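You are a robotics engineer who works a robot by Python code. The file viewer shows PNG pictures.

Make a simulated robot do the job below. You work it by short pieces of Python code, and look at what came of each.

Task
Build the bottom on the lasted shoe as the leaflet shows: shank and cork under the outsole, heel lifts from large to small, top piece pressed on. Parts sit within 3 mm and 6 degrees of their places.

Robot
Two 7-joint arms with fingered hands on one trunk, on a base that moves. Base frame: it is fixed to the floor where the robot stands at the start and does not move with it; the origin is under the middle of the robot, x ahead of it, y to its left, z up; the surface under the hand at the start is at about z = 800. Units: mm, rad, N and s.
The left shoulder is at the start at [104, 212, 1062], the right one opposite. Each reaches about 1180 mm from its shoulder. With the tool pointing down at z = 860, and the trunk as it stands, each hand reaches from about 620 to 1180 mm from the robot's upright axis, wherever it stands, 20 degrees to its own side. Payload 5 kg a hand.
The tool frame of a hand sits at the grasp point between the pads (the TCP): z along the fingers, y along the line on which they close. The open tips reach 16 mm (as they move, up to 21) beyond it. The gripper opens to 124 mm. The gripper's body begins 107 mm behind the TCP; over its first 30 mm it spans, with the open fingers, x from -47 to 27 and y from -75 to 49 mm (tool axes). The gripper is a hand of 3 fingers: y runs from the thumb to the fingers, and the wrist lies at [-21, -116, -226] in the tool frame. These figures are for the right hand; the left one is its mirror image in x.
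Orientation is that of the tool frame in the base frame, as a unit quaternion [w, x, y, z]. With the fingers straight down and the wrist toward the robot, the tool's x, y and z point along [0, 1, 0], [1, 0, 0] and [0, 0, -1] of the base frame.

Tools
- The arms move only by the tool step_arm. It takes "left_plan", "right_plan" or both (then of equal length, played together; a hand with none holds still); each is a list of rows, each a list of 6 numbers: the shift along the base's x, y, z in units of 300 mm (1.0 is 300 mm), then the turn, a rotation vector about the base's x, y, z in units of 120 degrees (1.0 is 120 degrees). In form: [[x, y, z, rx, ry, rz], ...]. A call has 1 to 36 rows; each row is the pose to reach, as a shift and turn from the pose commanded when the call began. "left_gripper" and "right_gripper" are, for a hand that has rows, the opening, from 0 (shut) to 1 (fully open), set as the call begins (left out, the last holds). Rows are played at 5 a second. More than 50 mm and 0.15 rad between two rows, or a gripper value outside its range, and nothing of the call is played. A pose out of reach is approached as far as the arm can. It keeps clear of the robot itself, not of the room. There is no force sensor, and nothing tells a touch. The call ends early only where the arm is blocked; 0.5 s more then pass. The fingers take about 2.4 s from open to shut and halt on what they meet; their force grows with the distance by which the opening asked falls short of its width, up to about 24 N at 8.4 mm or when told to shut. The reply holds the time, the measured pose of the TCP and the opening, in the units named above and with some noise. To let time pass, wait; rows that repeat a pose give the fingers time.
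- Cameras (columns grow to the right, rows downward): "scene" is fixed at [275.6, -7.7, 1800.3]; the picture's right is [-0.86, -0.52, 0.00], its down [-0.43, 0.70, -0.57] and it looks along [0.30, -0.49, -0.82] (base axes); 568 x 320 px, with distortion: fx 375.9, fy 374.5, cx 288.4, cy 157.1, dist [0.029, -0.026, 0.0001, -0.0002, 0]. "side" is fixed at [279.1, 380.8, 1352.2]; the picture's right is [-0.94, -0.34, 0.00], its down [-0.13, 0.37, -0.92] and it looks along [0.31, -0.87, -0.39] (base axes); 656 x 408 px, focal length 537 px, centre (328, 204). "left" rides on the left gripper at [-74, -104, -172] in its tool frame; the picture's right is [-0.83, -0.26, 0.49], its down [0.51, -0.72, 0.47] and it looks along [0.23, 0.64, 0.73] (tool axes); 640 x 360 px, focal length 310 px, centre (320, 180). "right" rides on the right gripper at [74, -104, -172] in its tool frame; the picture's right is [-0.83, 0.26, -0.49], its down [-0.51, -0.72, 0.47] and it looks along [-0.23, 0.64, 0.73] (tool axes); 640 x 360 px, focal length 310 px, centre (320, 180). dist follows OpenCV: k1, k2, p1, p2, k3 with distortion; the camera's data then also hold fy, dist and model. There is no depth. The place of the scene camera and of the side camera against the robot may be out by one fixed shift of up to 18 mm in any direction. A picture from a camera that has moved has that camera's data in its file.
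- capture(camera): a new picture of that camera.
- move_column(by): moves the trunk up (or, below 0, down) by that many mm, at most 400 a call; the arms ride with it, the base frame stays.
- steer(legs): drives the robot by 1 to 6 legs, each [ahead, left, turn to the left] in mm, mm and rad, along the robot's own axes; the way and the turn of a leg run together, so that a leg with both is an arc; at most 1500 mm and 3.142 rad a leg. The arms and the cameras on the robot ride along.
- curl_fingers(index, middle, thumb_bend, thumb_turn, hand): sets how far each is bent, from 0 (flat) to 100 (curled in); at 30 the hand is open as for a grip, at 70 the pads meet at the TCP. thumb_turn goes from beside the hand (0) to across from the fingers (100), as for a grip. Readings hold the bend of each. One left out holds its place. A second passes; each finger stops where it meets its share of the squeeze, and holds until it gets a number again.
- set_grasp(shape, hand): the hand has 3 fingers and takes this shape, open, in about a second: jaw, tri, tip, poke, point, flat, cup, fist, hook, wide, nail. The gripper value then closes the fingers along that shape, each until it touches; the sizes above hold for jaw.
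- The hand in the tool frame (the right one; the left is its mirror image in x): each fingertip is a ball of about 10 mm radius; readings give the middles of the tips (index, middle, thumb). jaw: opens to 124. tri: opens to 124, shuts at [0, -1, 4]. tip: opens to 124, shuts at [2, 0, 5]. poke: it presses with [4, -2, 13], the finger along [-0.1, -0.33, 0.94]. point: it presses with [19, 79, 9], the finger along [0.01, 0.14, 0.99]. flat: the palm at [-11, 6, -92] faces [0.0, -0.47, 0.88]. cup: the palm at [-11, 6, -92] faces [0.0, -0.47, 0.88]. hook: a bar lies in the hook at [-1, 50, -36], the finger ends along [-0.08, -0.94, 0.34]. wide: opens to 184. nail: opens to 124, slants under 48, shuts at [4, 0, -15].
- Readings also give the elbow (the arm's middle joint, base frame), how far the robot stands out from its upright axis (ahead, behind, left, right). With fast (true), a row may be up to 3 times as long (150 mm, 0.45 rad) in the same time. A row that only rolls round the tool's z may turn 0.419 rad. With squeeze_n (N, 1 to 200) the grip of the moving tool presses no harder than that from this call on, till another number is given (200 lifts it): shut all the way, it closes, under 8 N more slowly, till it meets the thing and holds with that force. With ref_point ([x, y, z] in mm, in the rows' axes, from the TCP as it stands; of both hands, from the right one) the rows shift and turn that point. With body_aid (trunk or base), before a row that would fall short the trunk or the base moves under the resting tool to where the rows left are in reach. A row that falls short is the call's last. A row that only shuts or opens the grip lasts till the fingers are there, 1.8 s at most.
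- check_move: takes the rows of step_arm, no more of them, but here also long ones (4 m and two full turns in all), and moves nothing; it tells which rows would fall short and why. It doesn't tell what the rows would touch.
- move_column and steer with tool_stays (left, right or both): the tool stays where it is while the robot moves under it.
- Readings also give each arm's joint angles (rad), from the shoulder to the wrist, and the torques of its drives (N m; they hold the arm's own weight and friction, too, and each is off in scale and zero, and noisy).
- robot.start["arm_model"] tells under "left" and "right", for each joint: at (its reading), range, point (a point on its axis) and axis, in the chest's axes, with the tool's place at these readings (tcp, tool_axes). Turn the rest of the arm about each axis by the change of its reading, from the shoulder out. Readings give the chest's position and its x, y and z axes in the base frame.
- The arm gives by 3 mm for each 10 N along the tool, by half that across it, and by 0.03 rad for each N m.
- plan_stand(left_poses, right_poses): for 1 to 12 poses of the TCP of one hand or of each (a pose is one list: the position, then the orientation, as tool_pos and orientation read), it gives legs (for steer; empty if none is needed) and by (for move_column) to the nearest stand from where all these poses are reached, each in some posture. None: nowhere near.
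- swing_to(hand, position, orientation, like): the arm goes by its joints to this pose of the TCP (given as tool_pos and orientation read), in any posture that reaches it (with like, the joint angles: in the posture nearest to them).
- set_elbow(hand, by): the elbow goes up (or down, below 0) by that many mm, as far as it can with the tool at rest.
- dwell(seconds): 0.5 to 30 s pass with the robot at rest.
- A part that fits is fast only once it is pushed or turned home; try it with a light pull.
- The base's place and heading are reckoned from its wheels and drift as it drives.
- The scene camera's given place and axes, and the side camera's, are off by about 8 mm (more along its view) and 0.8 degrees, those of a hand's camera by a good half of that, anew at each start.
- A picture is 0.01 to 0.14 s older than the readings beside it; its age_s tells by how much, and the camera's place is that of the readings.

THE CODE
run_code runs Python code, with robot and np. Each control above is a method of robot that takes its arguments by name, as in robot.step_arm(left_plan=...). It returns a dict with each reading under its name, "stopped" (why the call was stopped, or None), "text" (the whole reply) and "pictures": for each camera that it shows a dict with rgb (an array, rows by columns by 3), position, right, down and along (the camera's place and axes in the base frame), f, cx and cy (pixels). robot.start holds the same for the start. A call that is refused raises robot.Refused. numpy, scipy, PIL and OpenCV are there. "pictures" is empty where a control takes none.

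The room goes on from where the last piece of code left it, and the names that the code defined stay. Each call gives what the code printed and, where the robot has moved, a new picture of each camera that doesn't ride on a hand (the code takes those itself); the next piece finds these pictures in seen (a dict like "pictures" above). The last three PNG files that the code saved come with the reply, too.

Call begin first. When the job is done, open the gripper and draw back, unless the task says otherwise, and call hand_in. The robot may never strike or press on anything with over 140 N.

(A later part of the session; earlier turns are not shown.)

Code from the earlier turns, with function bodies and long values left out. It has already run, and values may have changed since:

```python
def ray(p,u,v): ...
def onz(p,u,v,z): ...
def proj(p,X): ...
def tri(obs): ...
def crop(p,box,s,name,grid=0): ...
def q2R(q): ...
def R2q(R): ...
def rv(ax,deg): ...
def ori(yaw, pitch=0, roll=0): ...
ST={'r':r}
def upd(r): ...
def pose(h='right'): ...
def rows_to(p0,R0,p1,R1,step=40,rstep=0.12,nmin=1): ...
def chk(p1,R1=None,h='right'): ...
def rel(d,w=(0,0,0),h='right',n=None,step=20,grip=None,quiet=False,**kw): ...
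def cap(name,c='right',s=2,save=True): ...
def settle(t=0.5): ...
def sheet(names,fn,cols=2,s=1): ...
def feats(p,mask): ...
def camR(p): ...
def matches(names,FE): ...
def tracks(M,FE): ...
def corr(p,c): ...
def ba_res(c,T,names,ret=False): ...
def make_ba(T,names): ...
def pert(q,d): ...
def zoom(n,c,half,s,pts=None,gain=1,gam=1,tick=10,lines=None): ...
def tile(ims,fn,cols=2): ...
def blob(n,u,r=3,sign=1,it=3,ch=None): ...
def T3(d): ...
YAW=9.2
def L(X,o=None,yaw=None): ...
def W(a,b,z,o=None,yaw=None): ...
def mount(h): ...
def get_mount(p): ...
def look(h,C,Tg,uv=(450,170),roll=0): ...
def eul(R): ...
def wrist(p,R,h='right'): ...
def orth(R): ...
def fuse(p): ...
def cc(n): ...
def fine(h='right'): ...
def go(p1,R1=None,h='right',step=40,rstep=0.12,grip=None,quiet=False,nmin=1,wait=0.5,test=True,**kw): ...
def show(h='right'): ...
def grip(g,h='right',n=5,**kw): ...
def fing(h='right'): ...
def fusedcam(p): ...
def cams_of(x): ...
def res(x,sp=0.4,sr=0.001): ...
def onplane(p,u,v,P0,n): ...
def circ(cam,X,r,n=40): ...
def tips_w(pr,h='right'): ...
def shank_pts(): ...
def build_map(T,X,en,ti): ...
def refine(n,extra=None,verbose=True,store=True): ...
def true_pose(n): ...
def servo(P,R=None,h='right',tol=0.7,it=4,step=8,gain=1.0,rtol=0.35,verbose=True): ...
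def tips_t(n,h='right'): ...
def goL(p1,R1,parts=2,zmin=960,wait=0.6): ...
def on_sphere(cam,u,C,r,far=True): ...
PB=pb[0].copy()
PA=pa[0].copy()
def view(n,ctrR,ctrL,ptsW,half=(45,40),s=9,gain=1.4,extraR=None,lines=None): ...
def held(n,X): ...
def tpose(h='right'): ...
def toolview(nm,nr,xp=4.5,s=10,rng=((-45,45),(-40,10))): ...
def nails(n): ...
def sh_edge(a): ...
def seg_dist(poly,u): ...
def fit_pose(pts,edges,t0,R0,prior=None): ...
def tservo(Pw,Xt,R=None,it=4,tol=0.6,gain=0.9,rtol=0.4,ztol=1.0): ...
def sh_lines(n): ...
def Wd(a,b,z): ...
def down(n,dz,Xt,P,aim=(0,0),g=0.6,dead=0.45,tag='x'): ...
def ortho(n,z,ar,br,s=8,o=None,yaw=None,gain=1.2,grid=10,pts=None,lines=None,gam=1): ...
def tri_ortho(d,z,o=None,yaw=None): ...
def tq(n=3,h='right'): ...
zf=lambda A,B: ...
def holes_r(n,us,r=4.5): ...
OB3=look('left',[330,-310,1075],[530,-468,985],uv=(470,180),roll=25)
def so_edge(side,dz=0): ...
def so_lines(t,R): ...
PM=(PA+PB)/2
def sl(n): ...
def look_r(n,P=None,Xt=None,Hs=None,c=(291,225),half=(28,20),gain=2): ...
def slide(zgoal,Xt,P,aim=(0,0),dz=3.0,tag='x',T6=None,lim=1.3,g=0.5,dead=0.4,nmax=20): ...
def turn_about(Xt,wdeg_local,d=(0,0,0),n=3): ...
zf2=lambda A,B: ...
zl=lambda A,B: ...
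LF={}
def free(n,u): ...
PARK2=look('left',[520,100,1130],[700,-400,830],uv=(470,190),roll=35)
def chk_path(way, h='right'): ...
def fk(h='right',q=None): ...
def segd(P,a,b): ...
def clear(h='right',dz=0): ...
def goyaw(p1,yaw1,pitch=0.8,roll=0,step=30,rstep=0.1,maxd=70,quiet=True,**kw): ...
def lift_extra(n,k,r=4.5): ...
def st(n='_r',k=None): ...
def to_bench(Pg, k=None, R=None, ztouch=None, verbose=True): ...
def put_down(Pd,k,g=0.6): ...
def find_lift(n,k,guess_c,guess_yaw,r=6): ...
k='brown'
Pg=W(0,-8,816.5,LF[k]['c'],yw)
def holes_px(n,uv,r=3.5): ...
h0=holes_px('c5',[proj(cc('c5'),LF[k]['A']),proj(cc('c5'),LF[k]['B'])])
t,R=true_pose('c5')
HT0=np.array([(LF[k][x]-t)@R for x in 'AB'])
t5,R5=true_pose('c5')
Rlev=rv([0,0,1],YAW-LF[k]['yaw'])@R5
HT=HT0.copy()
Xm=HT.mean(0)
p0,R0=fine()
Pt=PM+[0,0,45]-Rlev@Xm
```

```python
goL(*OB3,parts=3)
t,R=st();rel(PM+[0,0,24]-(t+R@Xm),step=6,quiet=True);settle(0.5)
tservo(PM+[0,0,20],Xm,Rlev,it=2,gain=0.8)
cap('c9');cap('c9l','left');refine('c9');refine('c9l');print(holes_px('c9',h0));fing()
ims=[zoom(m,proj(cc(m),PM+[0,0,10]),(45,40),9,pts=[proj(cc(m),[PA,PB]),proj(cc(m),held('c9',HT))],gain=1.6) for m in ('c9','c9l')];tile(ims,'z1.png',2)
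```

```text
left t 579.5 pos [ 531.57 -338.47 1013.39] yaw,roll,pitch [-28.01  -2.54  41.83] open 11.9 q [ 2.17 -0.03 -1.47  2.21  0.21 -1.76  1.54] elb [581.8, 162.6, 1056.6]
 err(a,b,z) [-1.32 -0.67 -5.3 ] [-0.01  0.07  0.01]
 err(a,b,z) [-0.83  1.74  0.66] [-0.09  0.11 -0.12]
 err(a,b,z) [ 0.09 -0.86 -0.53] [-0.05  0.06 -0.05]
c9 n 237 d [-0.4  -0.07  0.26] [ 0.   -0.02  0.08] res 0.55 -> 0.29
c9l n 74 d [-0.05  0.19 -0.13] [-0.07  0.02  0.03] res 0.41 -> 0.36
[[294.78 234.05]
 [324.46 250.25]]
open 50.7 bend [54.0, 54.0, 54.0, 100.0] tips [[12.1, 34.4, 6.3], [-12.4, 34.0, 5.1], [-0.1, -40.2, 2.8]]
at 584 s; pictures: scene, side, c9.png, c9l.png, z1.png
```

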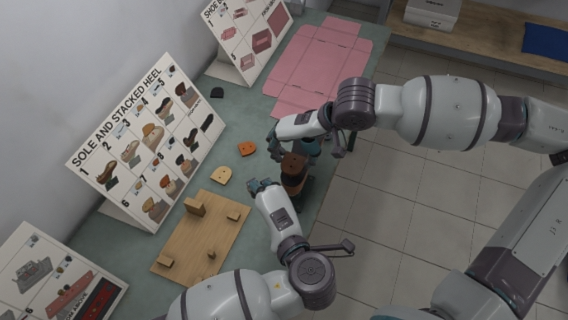

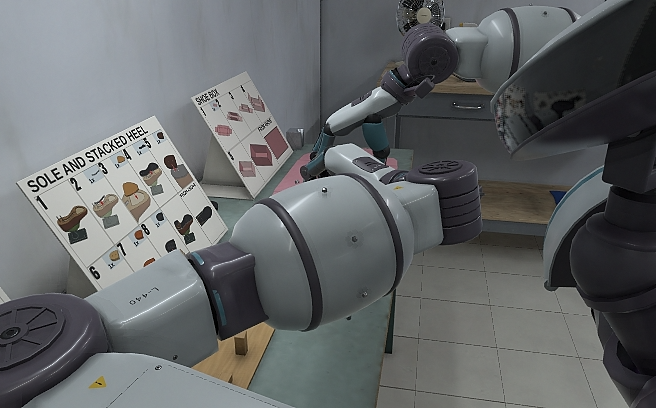

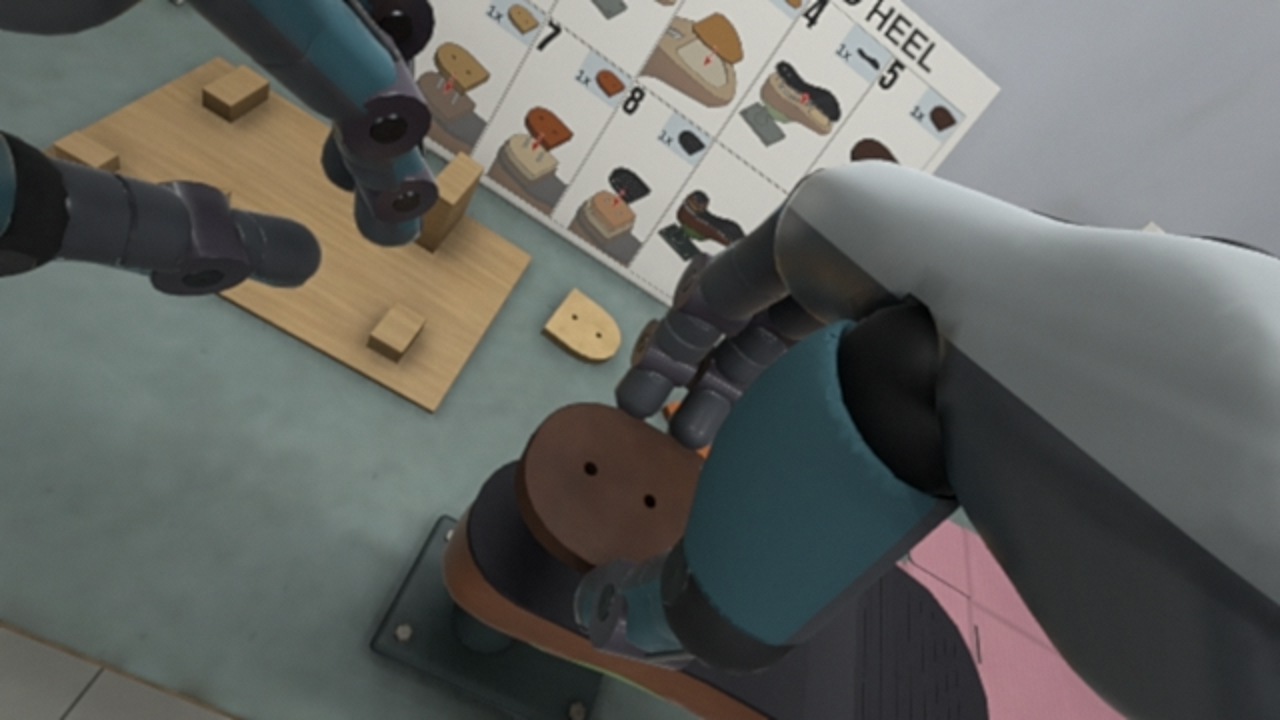

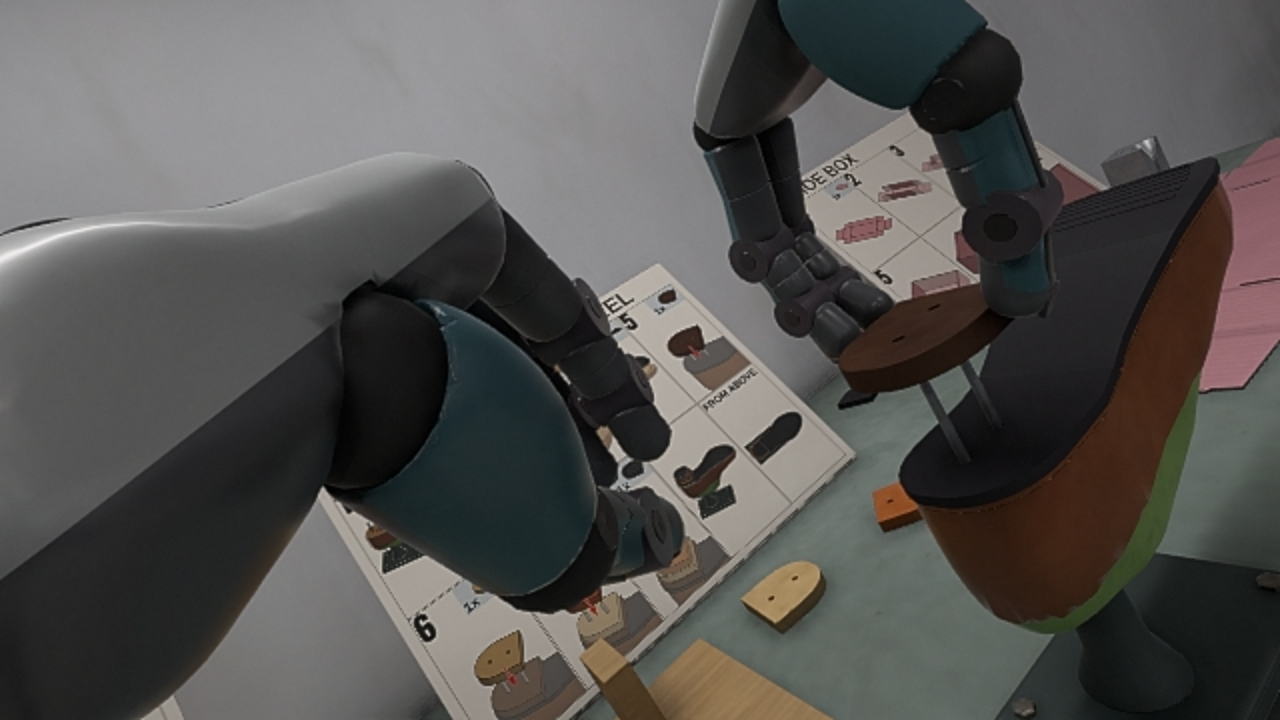

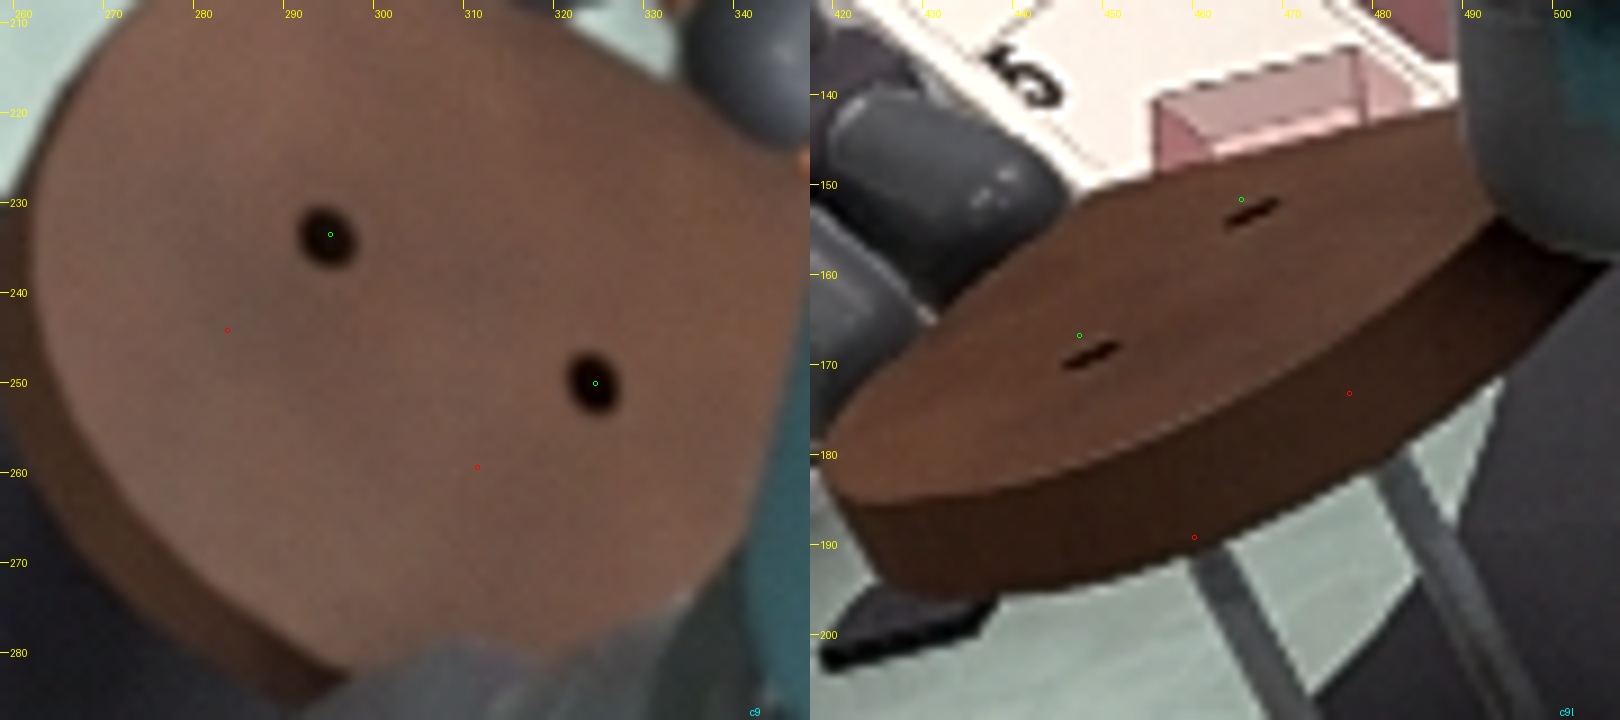

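```python
def holes3(n,HT,verbose=True,rl=3.0):
    nl=n+'l';Pw=held(n,HT);hr=holes_px(n,proj(cc(n),Pw));hl=np.array([blob(nl,blob(nl,u,5,-1),rl+1,-1) for u in proj(cc(nl),Pw)])
    X=[]
    for a,b in zip(hr,hl):
        r_=T3({n:a,nl:b});X.append(r_[0] if isinstance(r_,tuple) else r_)
        if verbose: print(a,b,r_)
    X=np.array(X);t,R=true_pose(n)
    if verbose: print('A-PA',L(X[0])-L(PA),'B-PB',L(X[1])-L(PB),'dist',np.linalg.norm(X[0]-X[1]))
    return (X-t)@R
print(holes3('c9',HT),HT)
ims=[zoom('c9l',proj(cc('c9l'),PM+[0,0,0]),(60,55),8,lines=[proj(cc('c9l'),[P+[0,0,30],P-[0,0,38]]) for P in (PA,PB)],gain=2)];tile(ims,'z1.png',1)
```

```text
[294.78 234.05] [448.83 169.06] (array([ 527.76, -453.03,  998.3 ]), [0.2, 0.2])
[324.46 250.25] [466.69 153.19] (array([ 531.59, -476.94,  998.86]), [0.27, 0.27])
A-PA [ 0.61  0.32 18.33] B-PB [ 0.6   0.14 18.74] dist 24.220576262995056
[[19.39 -1.63  8.86]
 [-4.82 -2.03  8.21]] [[19.99 -2.3   6.58]
 [-4.09 -2.65  6.51]]
at 584 s; pictures: z1.png
```

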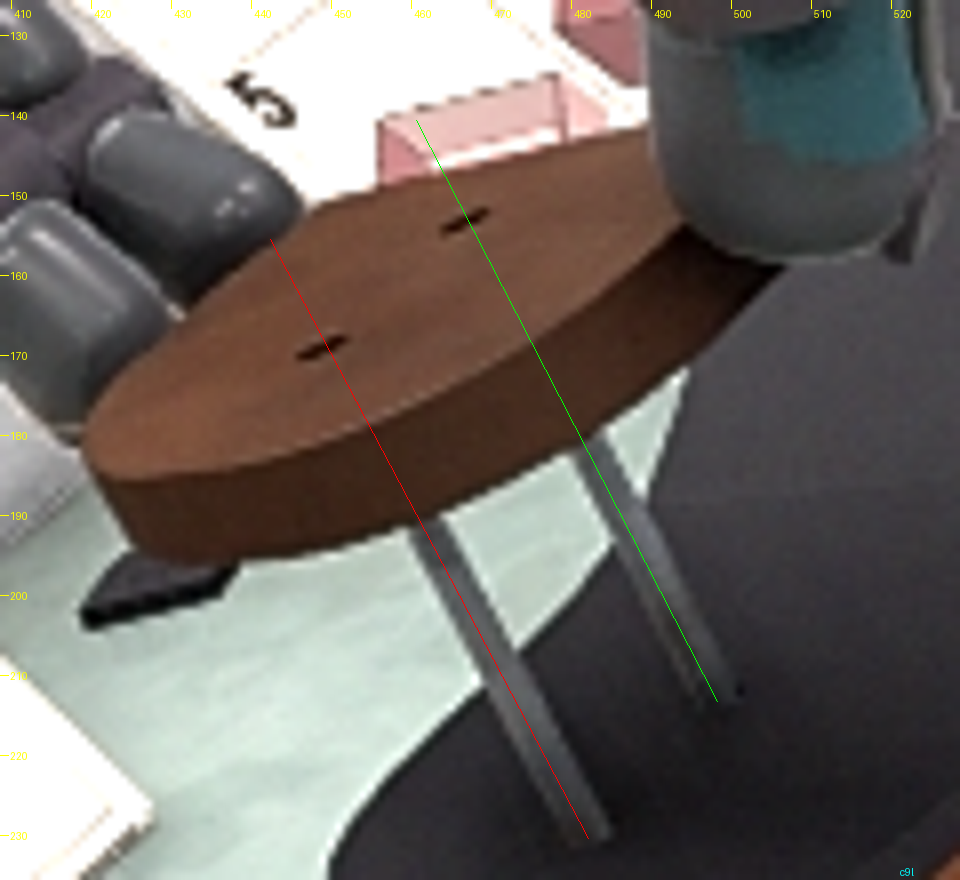

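```python
HT=holes3('c9',HT,False);Xm=HT.mean(0)
def meas(n,upd_=True):
    global HT,Xm
    cap(n,save=False);cap(n+'l','left',save=False);refine(n,verbose=False);refine(n+'l',verbose=False)
    if upd_: HT=holes3(n,HT,False);Xm=HT.mean(0)
    Pw=held(n,HT);eA=L(Pw[0])-L(PA);eB=L(Pw[1])-L(PB);tq_=np.array(ST['r']['right_joint torques'])
    print(n,'A',eA,'B',eB,'HTz',HT[:,2],'open',ST['r']['right_opening'],'tq',tq_[[3,4,5,6]]);return (eA+eB)/2,tq_
def step2(n,e,dz,g=0.6,dead=0.35,upd_=True):
    c=-g*np.where(np.abs(e[:2])>dead,e[:2],0);rel(Wd(c[0],c[1],-dz),n=max(1,int(dz/2)),quiet=True);settle(0.5);return meas(n,upd_)
def pic2(n,half=(45,40),s=9,gain=1.7,dz=0):
    return [zoom(m,proj(cc(m),held(n,HT).mean(0)+[0,0,dz]),half,s,pts=[proj(cc(m),[PA,PB]),proj(cc(m),held(n,HT))],gain=gain) for m in (n,n+'l')]
e=np.array([0.6,0.23,18.5])
e,T_=step2('d0',e,4.0)
e,T_=step2('d1',e,max(0.5,e[2]-12))
tile(pic2('d1'),'z1.png',2)
```

```text
d0 A [ 0.48  0.35 14.44] B [ 0.44  0.27 14.88] HTz [8.33 7.63] open 50.7 tq [-2.99  0.06  1.79 -0.13]
d1 A [ 0.97  0.47 11.27] B [ 1.09  0.26 11.59] HTz [9.33 8.79] open 50.7 tq [-3.28  0.15  1.64  0.25]
at 586 s; pictures: scene, side, z1.png
```

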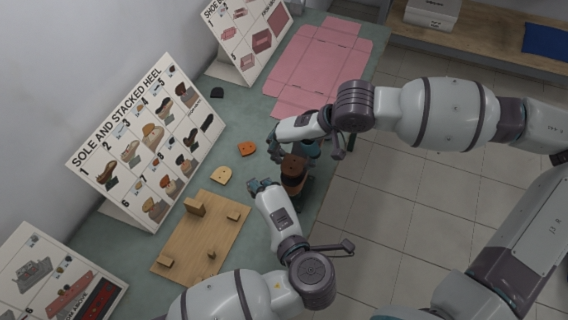

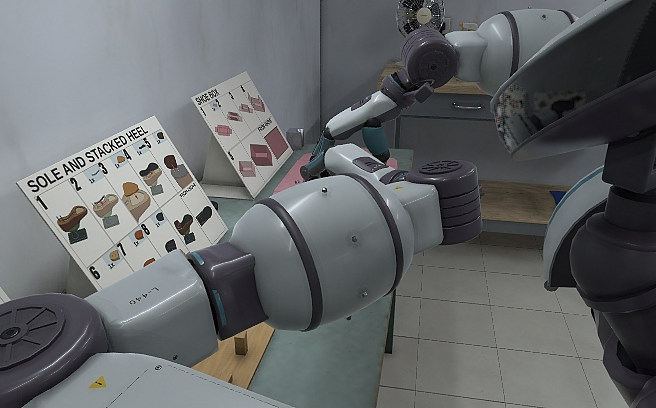

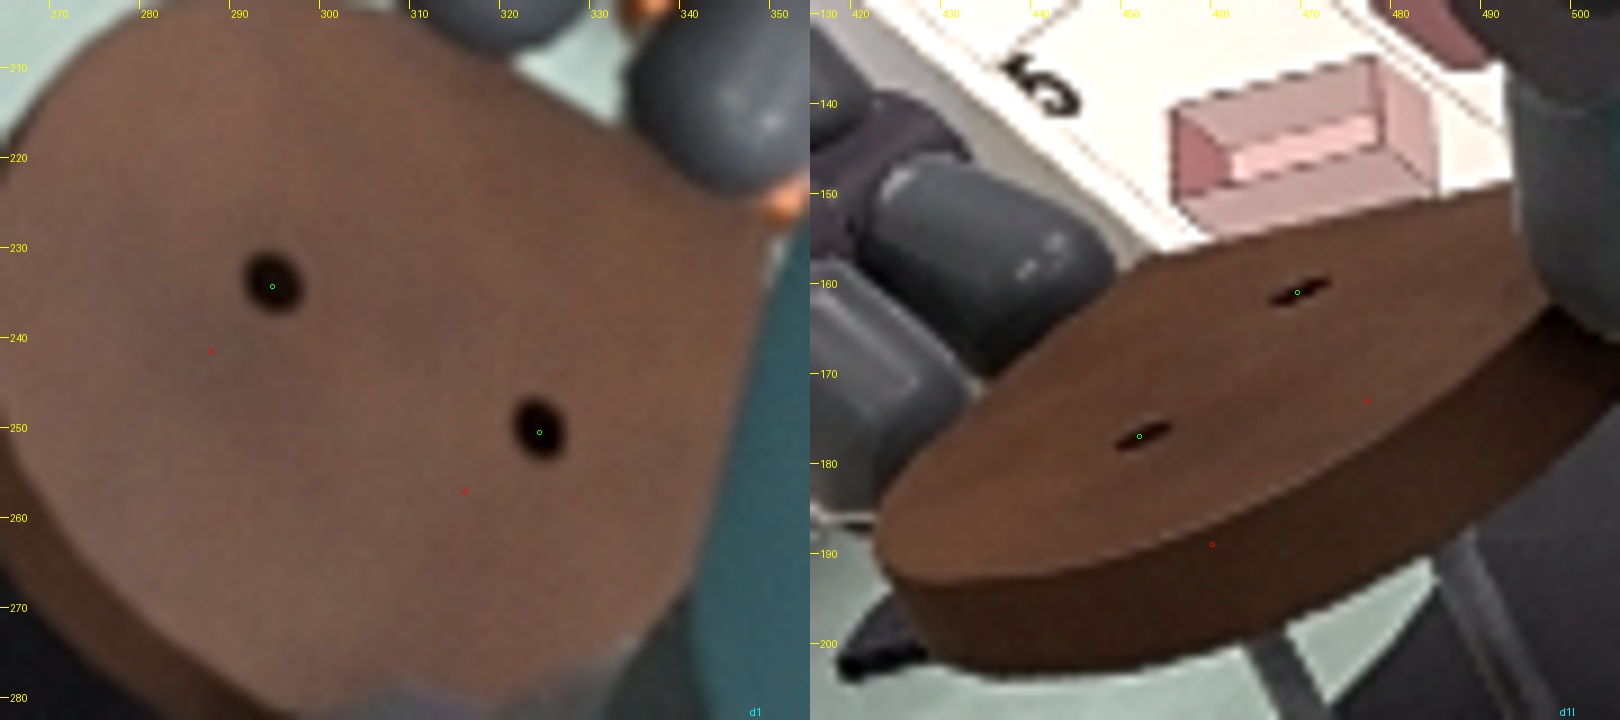

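```python
e,T_=step2('d2',e,0.5,g=0.8)
for i in range(3,7):
    e,T_=step2('d%d'%i,e,2.0)
    if T_[5]<0.8: break
tile(pic2('d%d'%i),'z1.png',2)
```

```text
d2 A [-0.47  0.57 11.16] B [-0.41  0.42 11.53] HTz [8.87 8.24] open 50.7 tq [-3.28 -0.04  1.69  0.08]
d3 A [-0.91  0.42  9.36] B [-0.74  0.39  9.45] HTz [7.76 7.42] open 50.7 tq [-2.61  0.23  1.52  0.03]
d4 A [ 0.06 -0.22  8.14] B [-0.03 -0.43  8.12] HTz [8.15 7.92] open 50.7 tq [-1.6   0.69  0.87  0.24]
d5 A [ 0.21 -0.09  5.47] B [ 0.48 -0.31  5.75] HTz [8.94 8.43] open 50.7 tq [-3.04  0.49  1.14 -0.05]
d6 A [ 1.08 -1.6   2.55] B [ 1.01 -1.55  3.03] HTz [9.17 8.44] open 50.7 tq [-3.38  0.    1.63  0.09]
at 592 s; pictures: scene, side, z1.png
```

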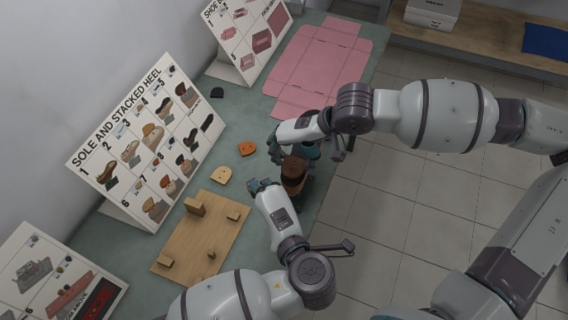

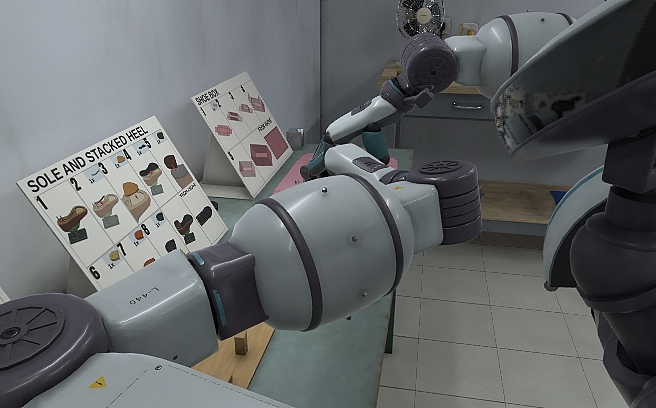

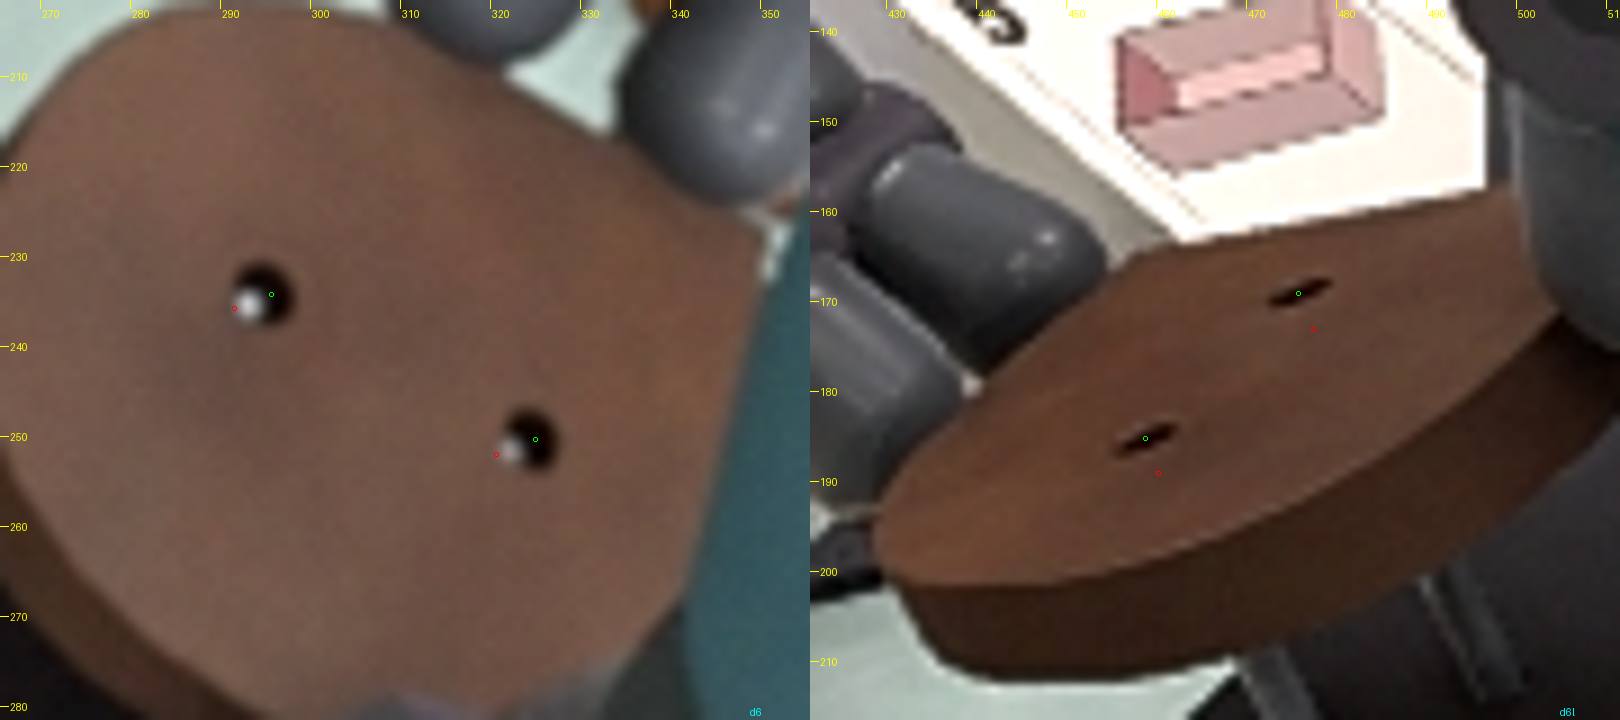

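```python
HT=holes3('d5',HT,False);Xm=HT.mean(0);print(HT)
o=slide(-29,Xm,PM,aim=(0.1,-0.2),dz=3.5,tag='e',T6=1.6,lim=1.3)
meas('e_end',False);tile(pic2('e_end',half=(55,48),s=8),'z1.png',2)
```

```text
[[19.05 -1.55  8.94]
 [-5.19 -1.65  8.43]]
e_0 [ 0.24 -0.69  0.22] open 50.7 tq [-2.36  0.6   0.96 -0.02]
e_1 [-0.25 -1.09 -4.33] open 50.8 tq [-1.9   0.29  0.27  0.21]
force
e_end A [-0.35 -0.87 -4.46] B [-0.05 -1.09 -4.21] HTz [8.94 8.43] open 50.8 tq [-1.9   0.29  0.27  0.21]
at 594 s; pictures: scene, side, z1.png
```

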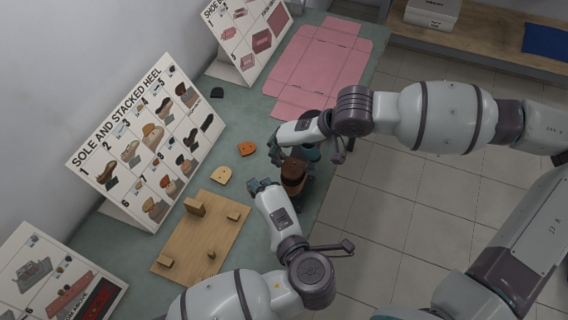

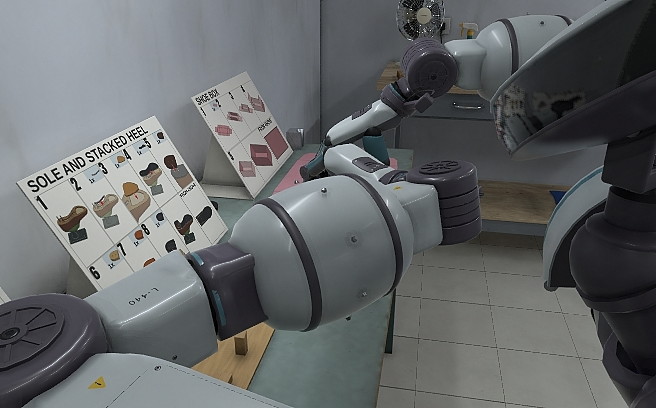

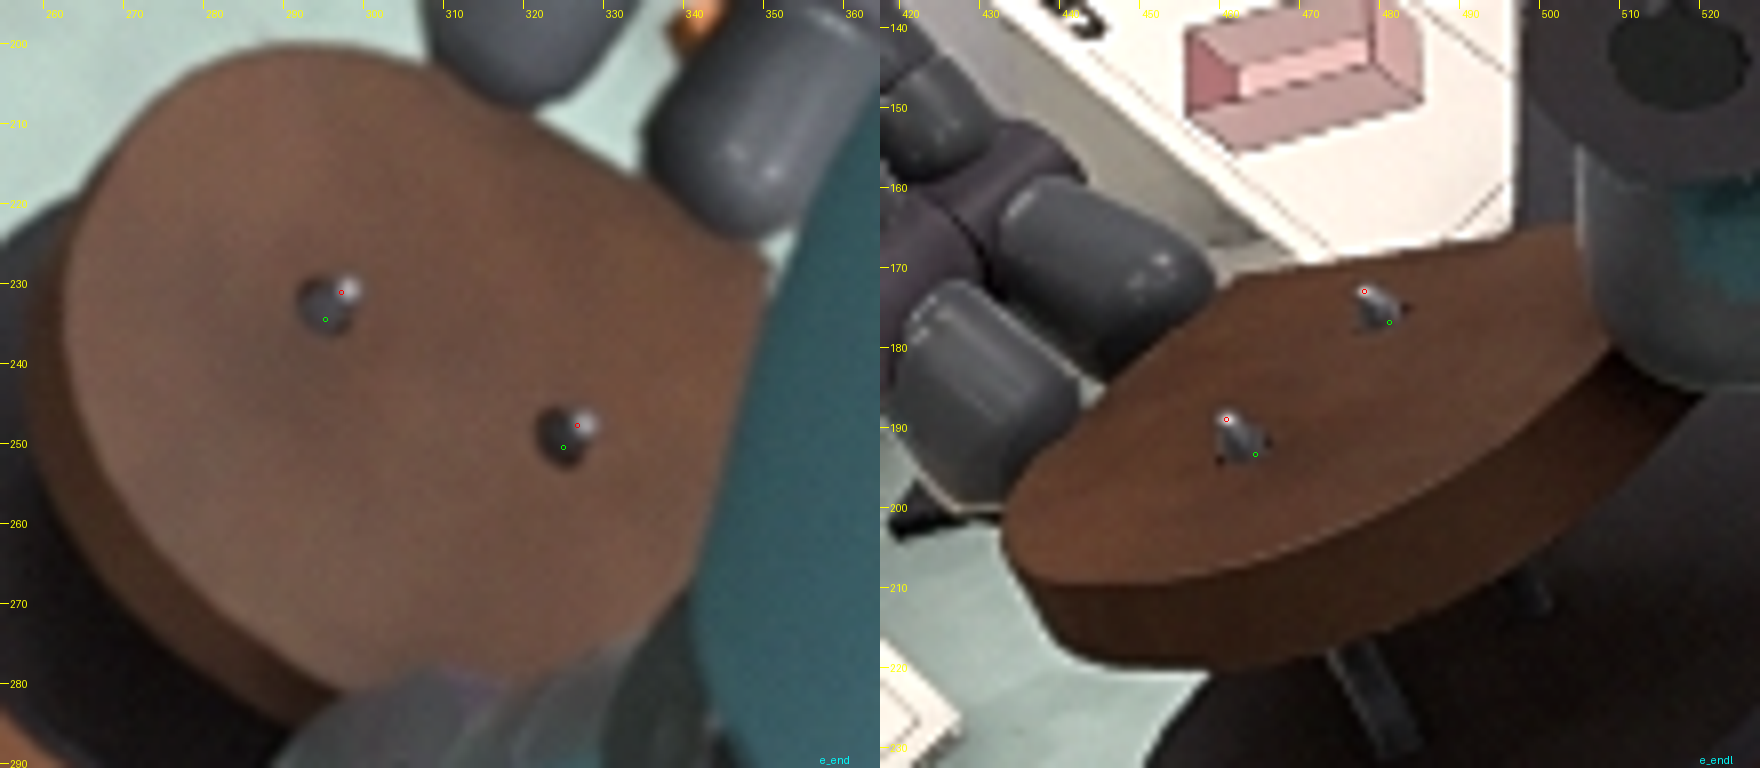

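```python
rel(Wd(0.7,0.7,-1.5),quiet=True);settle(0.5);e,T_=meas('e2',False)
o=slide(-29,Xm,PM,aim=(0.5,-0.3),dz=3.0,tag='f',T6=1.6,lim=1.7)
meas('f_end',False);tile(pic2('f_end',half=(55,48),s=8),'z1.png',2)
```

```text
e2 A [ 0.18 -0.25 -5.59] B [ 0.46 -0.47 -5.31] HTz [8.94 8.43] open 51.1 tq [-1.66  0.62  1.67  0.4 ]
f_0 [ 0.21 -0.28 -9.06] open 51.0 tq [-1.81  0.38  1.3   0.08]
f_1 [  0.32   0.   -10.78] open 50.6 tq [-1.65  0.64  1.38  0.24]
f_2 [  0.18  -0.42 -14.46] open 51.2 tq [-2.34  0.36  1.72  0.26]
f_3 [  0.16  -0.18 -17.9 ] open 51.2 tq [-0.79  0.95  1.48  0.34]
f_4 [  0.13   0.07 -21.17] open 51.2 tq [-1.28  1.11  1.27  0.2 ]
f_5 [  0.76  -0.11 -23.18] open 51.2 tq [-2.41  0.49  1.87  0.33]
f_6 [  1.34   0.35 -25.1 ] open 50.7 tq [-0.92  1.13  2.08  0.35]
f_7 [  0.71  -0.38 -28.16] open 50.7 tq [-1.16  0.98  1.22  0.07]
f_8 [  0.73  -0.37 -28.39] open 51.0 tq [-1.71  0.97  0.88  0.19]
f_9 [  0.76  -0.64 -28.37] open 50.9 tq [0.43 0.56 0.91 0.17]
f_end A [  0.66  -0.53 -28.58] B [  0.99  -0.75 -28.29] HTz [8.94 8.43] open 50.9 tq [0.43 0.56 0.91 0.17]
at 607 s; pictures: scene, side, z1.png
```

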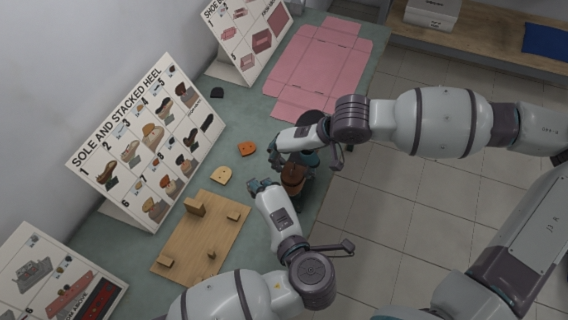

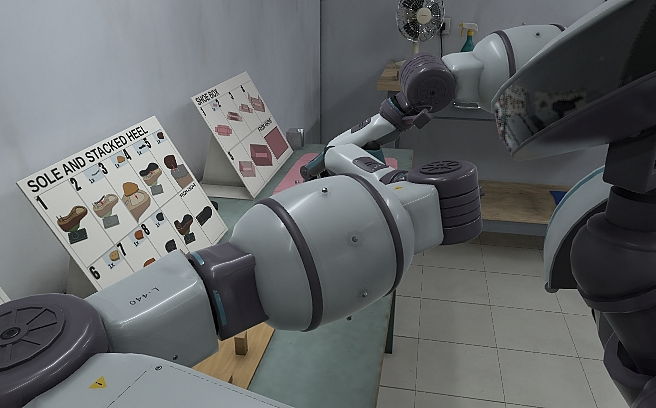

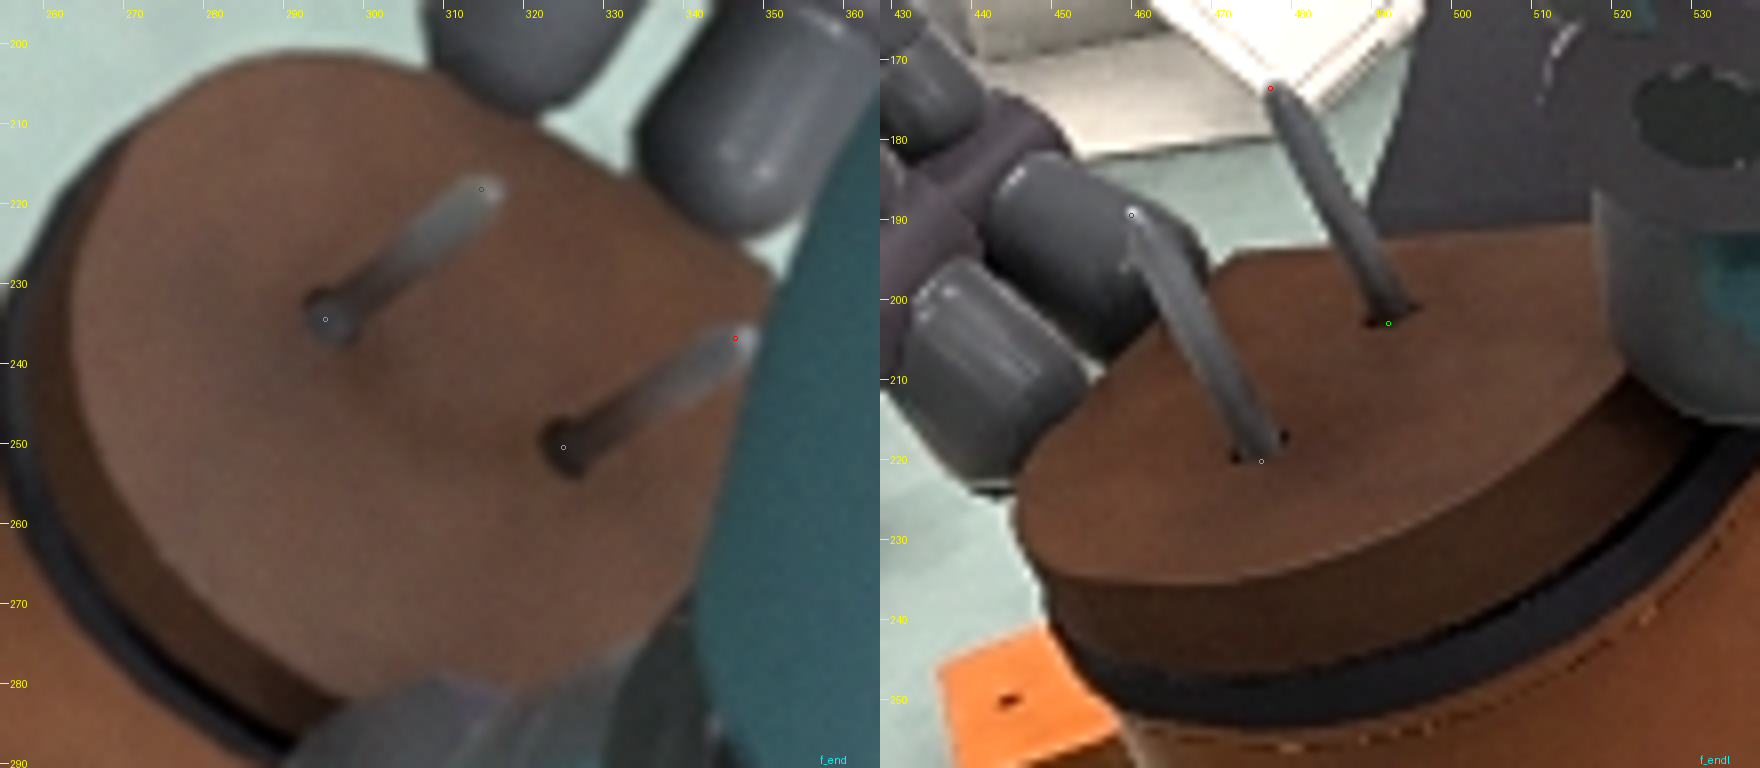

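```python
rel([0,0,0.5],quiet=True)
grip(0.58,n=6,squeeze_n=200);settle(0.5);fing()
rel([0,0,10],step=5,quiet=True);rel([0,0,45],step=15,quiet=True);settle(0.5)
cap('g0');cap('g0l','left',save=False);refine('g0');refine('g0l')
def outline(w,b0,b1,z,o=None,yaw=None):
    o=PM if o is None else o;yaw=YAW if yaw is None else yaw
    P=[(w,b0)]+[(w*np.cos(t),b1-w+w*np.sin(t)) for t in np.linspace(0,np.pi,25)]+[(-w,b0),(w,b0)]
    return np.array([W(a,b,z,o,yaw) for a,b in P])
ims=[zoom(m,proj(cc(m),PM+[0,0,-25]),(55,48),8,pts=[proj(cc(m),[PA,PB])],lines=[proj(cc(m),outline(29,-28.5,33,952))],gain=1.8) for m in ('g0','g0l')];tile(ims,'z1.png',2)
```

```text
open 71.7 bend [47.0, 47.0, 47.0, 99.0] tips [[12.6, 46.7, 4.8], [-12.0, 45.6, 4.2], [0.1, -47.9, 3.3]]
g0 n 235 d [-0.22 -0.66 -0.23] [-0.04  0.03  0.  ] res 0.74 -> 0.28
g0l n 66 d [ 0.24 -0.05  0.14] [-0.04 -0.03 -0.03] res 0.56 -> 0.3
at 612 s; pictures: scene, side, g0.png, z1.png
```

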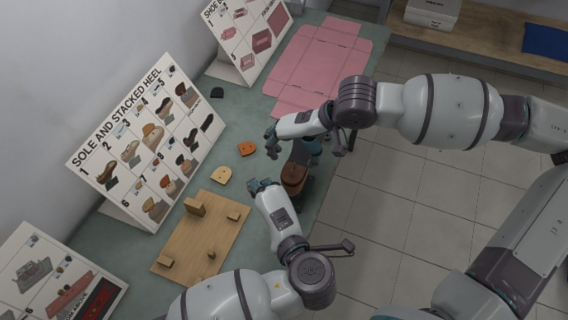

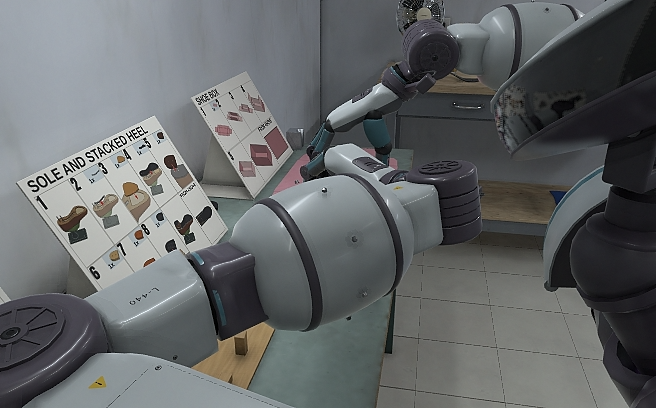

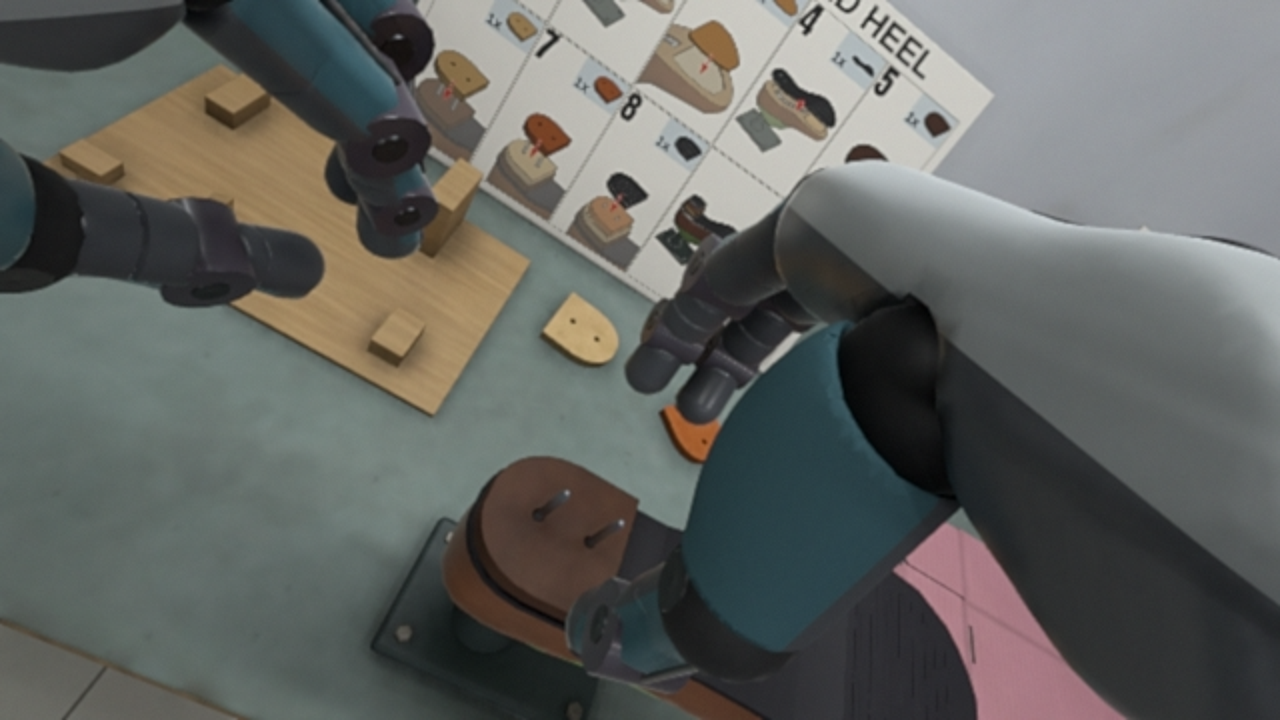

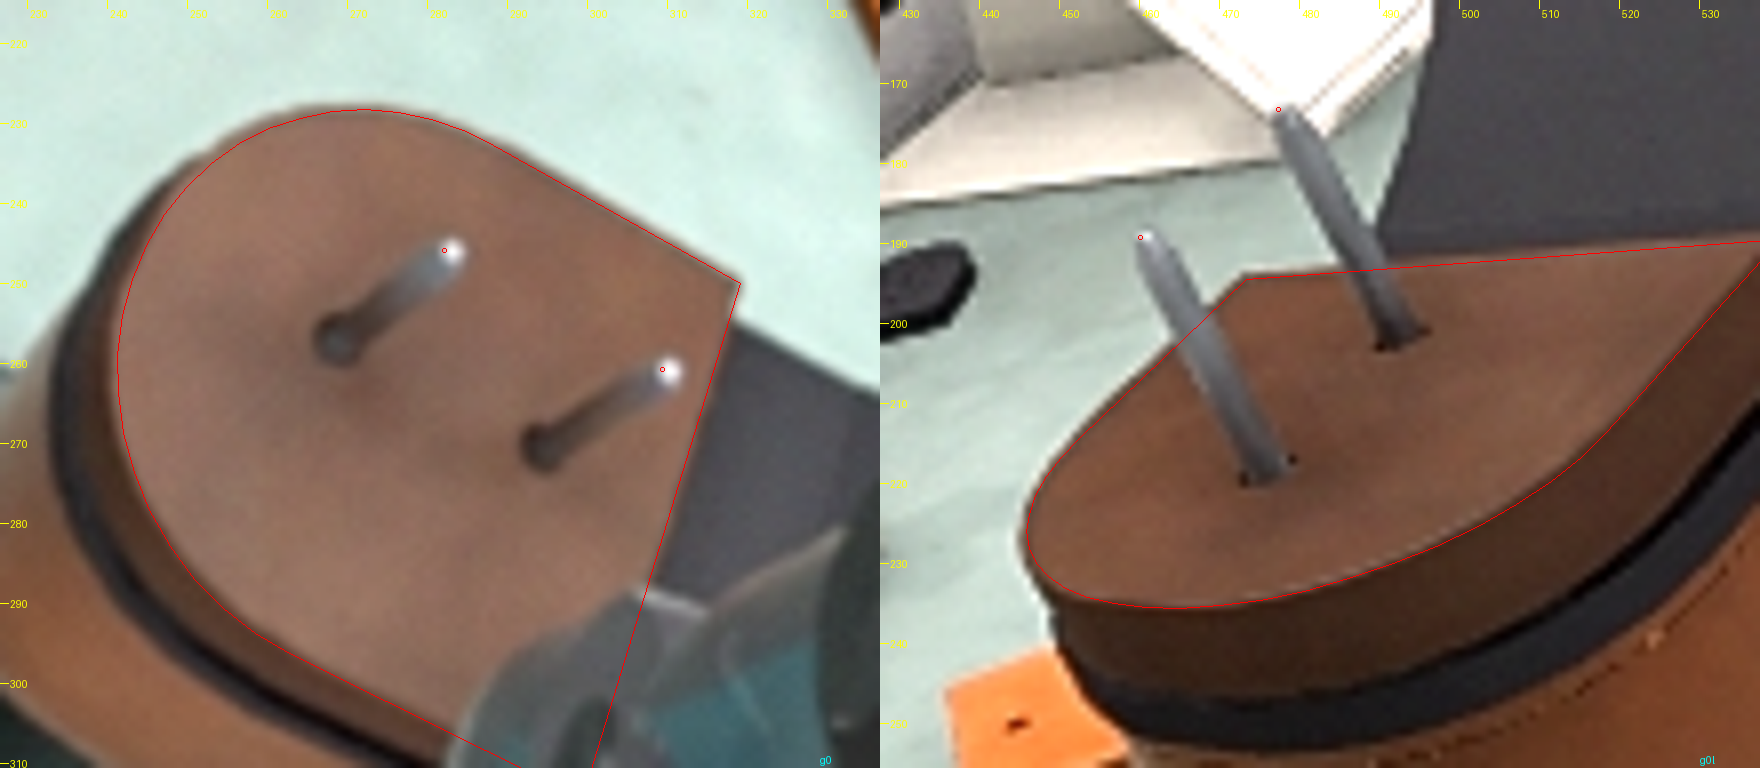

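```python
goL(*PARK2,parts=3)
k='tan';yw=LF[k]['yaw'];hy=yw+90
Pg=W(0,2.2,816.3,LF[k]['c'],yw);print(Pg,hy)
print(chk_path([([700,-440,1040],-20,0.8),(Pg+[0,0,120],hy,0.8),(Pg,hy,0.8),(Pg+[0,0,60],hy,0.8),([790,-630,900],0,0.8),([799,-635,880],70,0.8),([799,-635,816],70,0.8)]))
im=ortho('g0',804,(-70,70),(-90,50),s=6,o=LF[k]['c'],yaw=yw);im.save('z1.png')
```

```text
left t 618.2 pos [ 676.1   -32.64 1062.72] yaw,roll,pitch [-65.25   7.64  34.59] open 11.9 q [ 2.48  0.94 -1.61  2.16  1.45 -0.39  0.22] elb [407.1, 574.1, 1152.8]
[ 753.31 -428.25  816.3 ] -87.70608766814684
('every row is in reach', [0, 1, 1, 2, 3, 4, 4, 4, 5, 5, 6])
at 618 s; pictures: scene, side, z1.png
```

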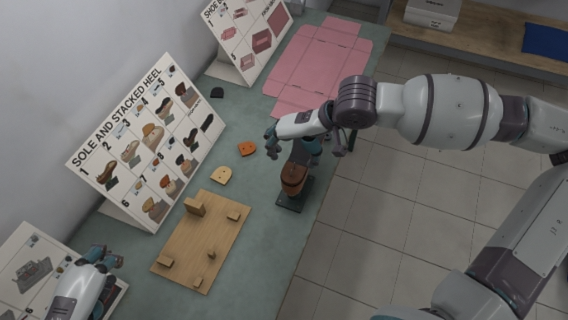

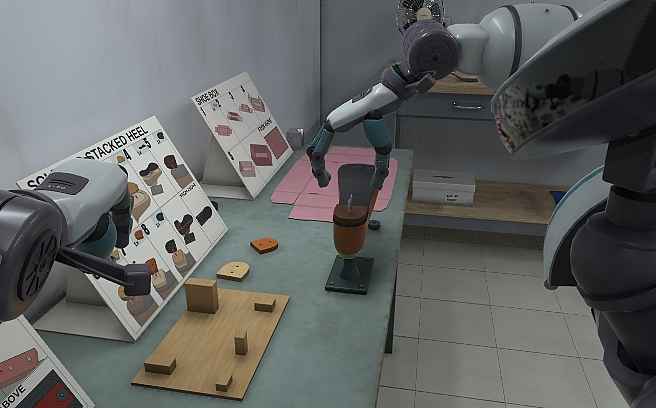

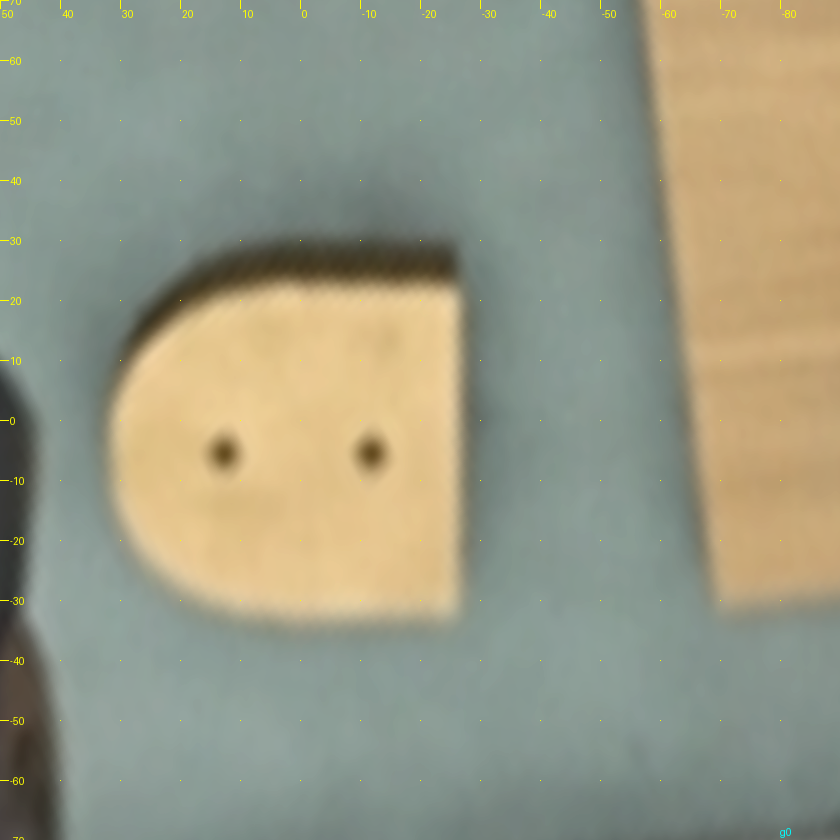

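```python
rel([0,0,25],step=12,quiet=True)
goyaw([700,-440,1040],-20);print(clear())
goyaw(Pg+[0,0,150],hy,maxd=35);show();print(clear(),clear(dz=-150))
cap('h0');cap('h0d','side')
```

```text
{'upper': (371, 'last'), 'fore': (225, 'last'), 'wrist': (197, 'last'), 'hand': (191, 'last'), 'cam': (252, 'last')}
right t 625.7 pos [ 753.4  -428.4   966.06] yaw,roll,pitch [-87.56  -0.12   0.55] open 71.7 q [-0.08  2.38  0.61  1.75  1.58 -1.61  2.22] elb [362.2, -525.5, 1321.8]
{'upper': (291, 'last'), 'fore': (200, 'last'), 'wrist': (191, 'leaflet'), 'hand': (151, 'leaflet'), 'cam': (136, 'leaflet')} {'upper': (291, 'last'), 'fore': (113, 'last'), 'wrist': (115, 'leaflet'), 'hand': (75, 'leaflet'), 'cam': (60, 'leaflet')}
at 626 s; pictures: scene, side, h0.png, h0d.png
```

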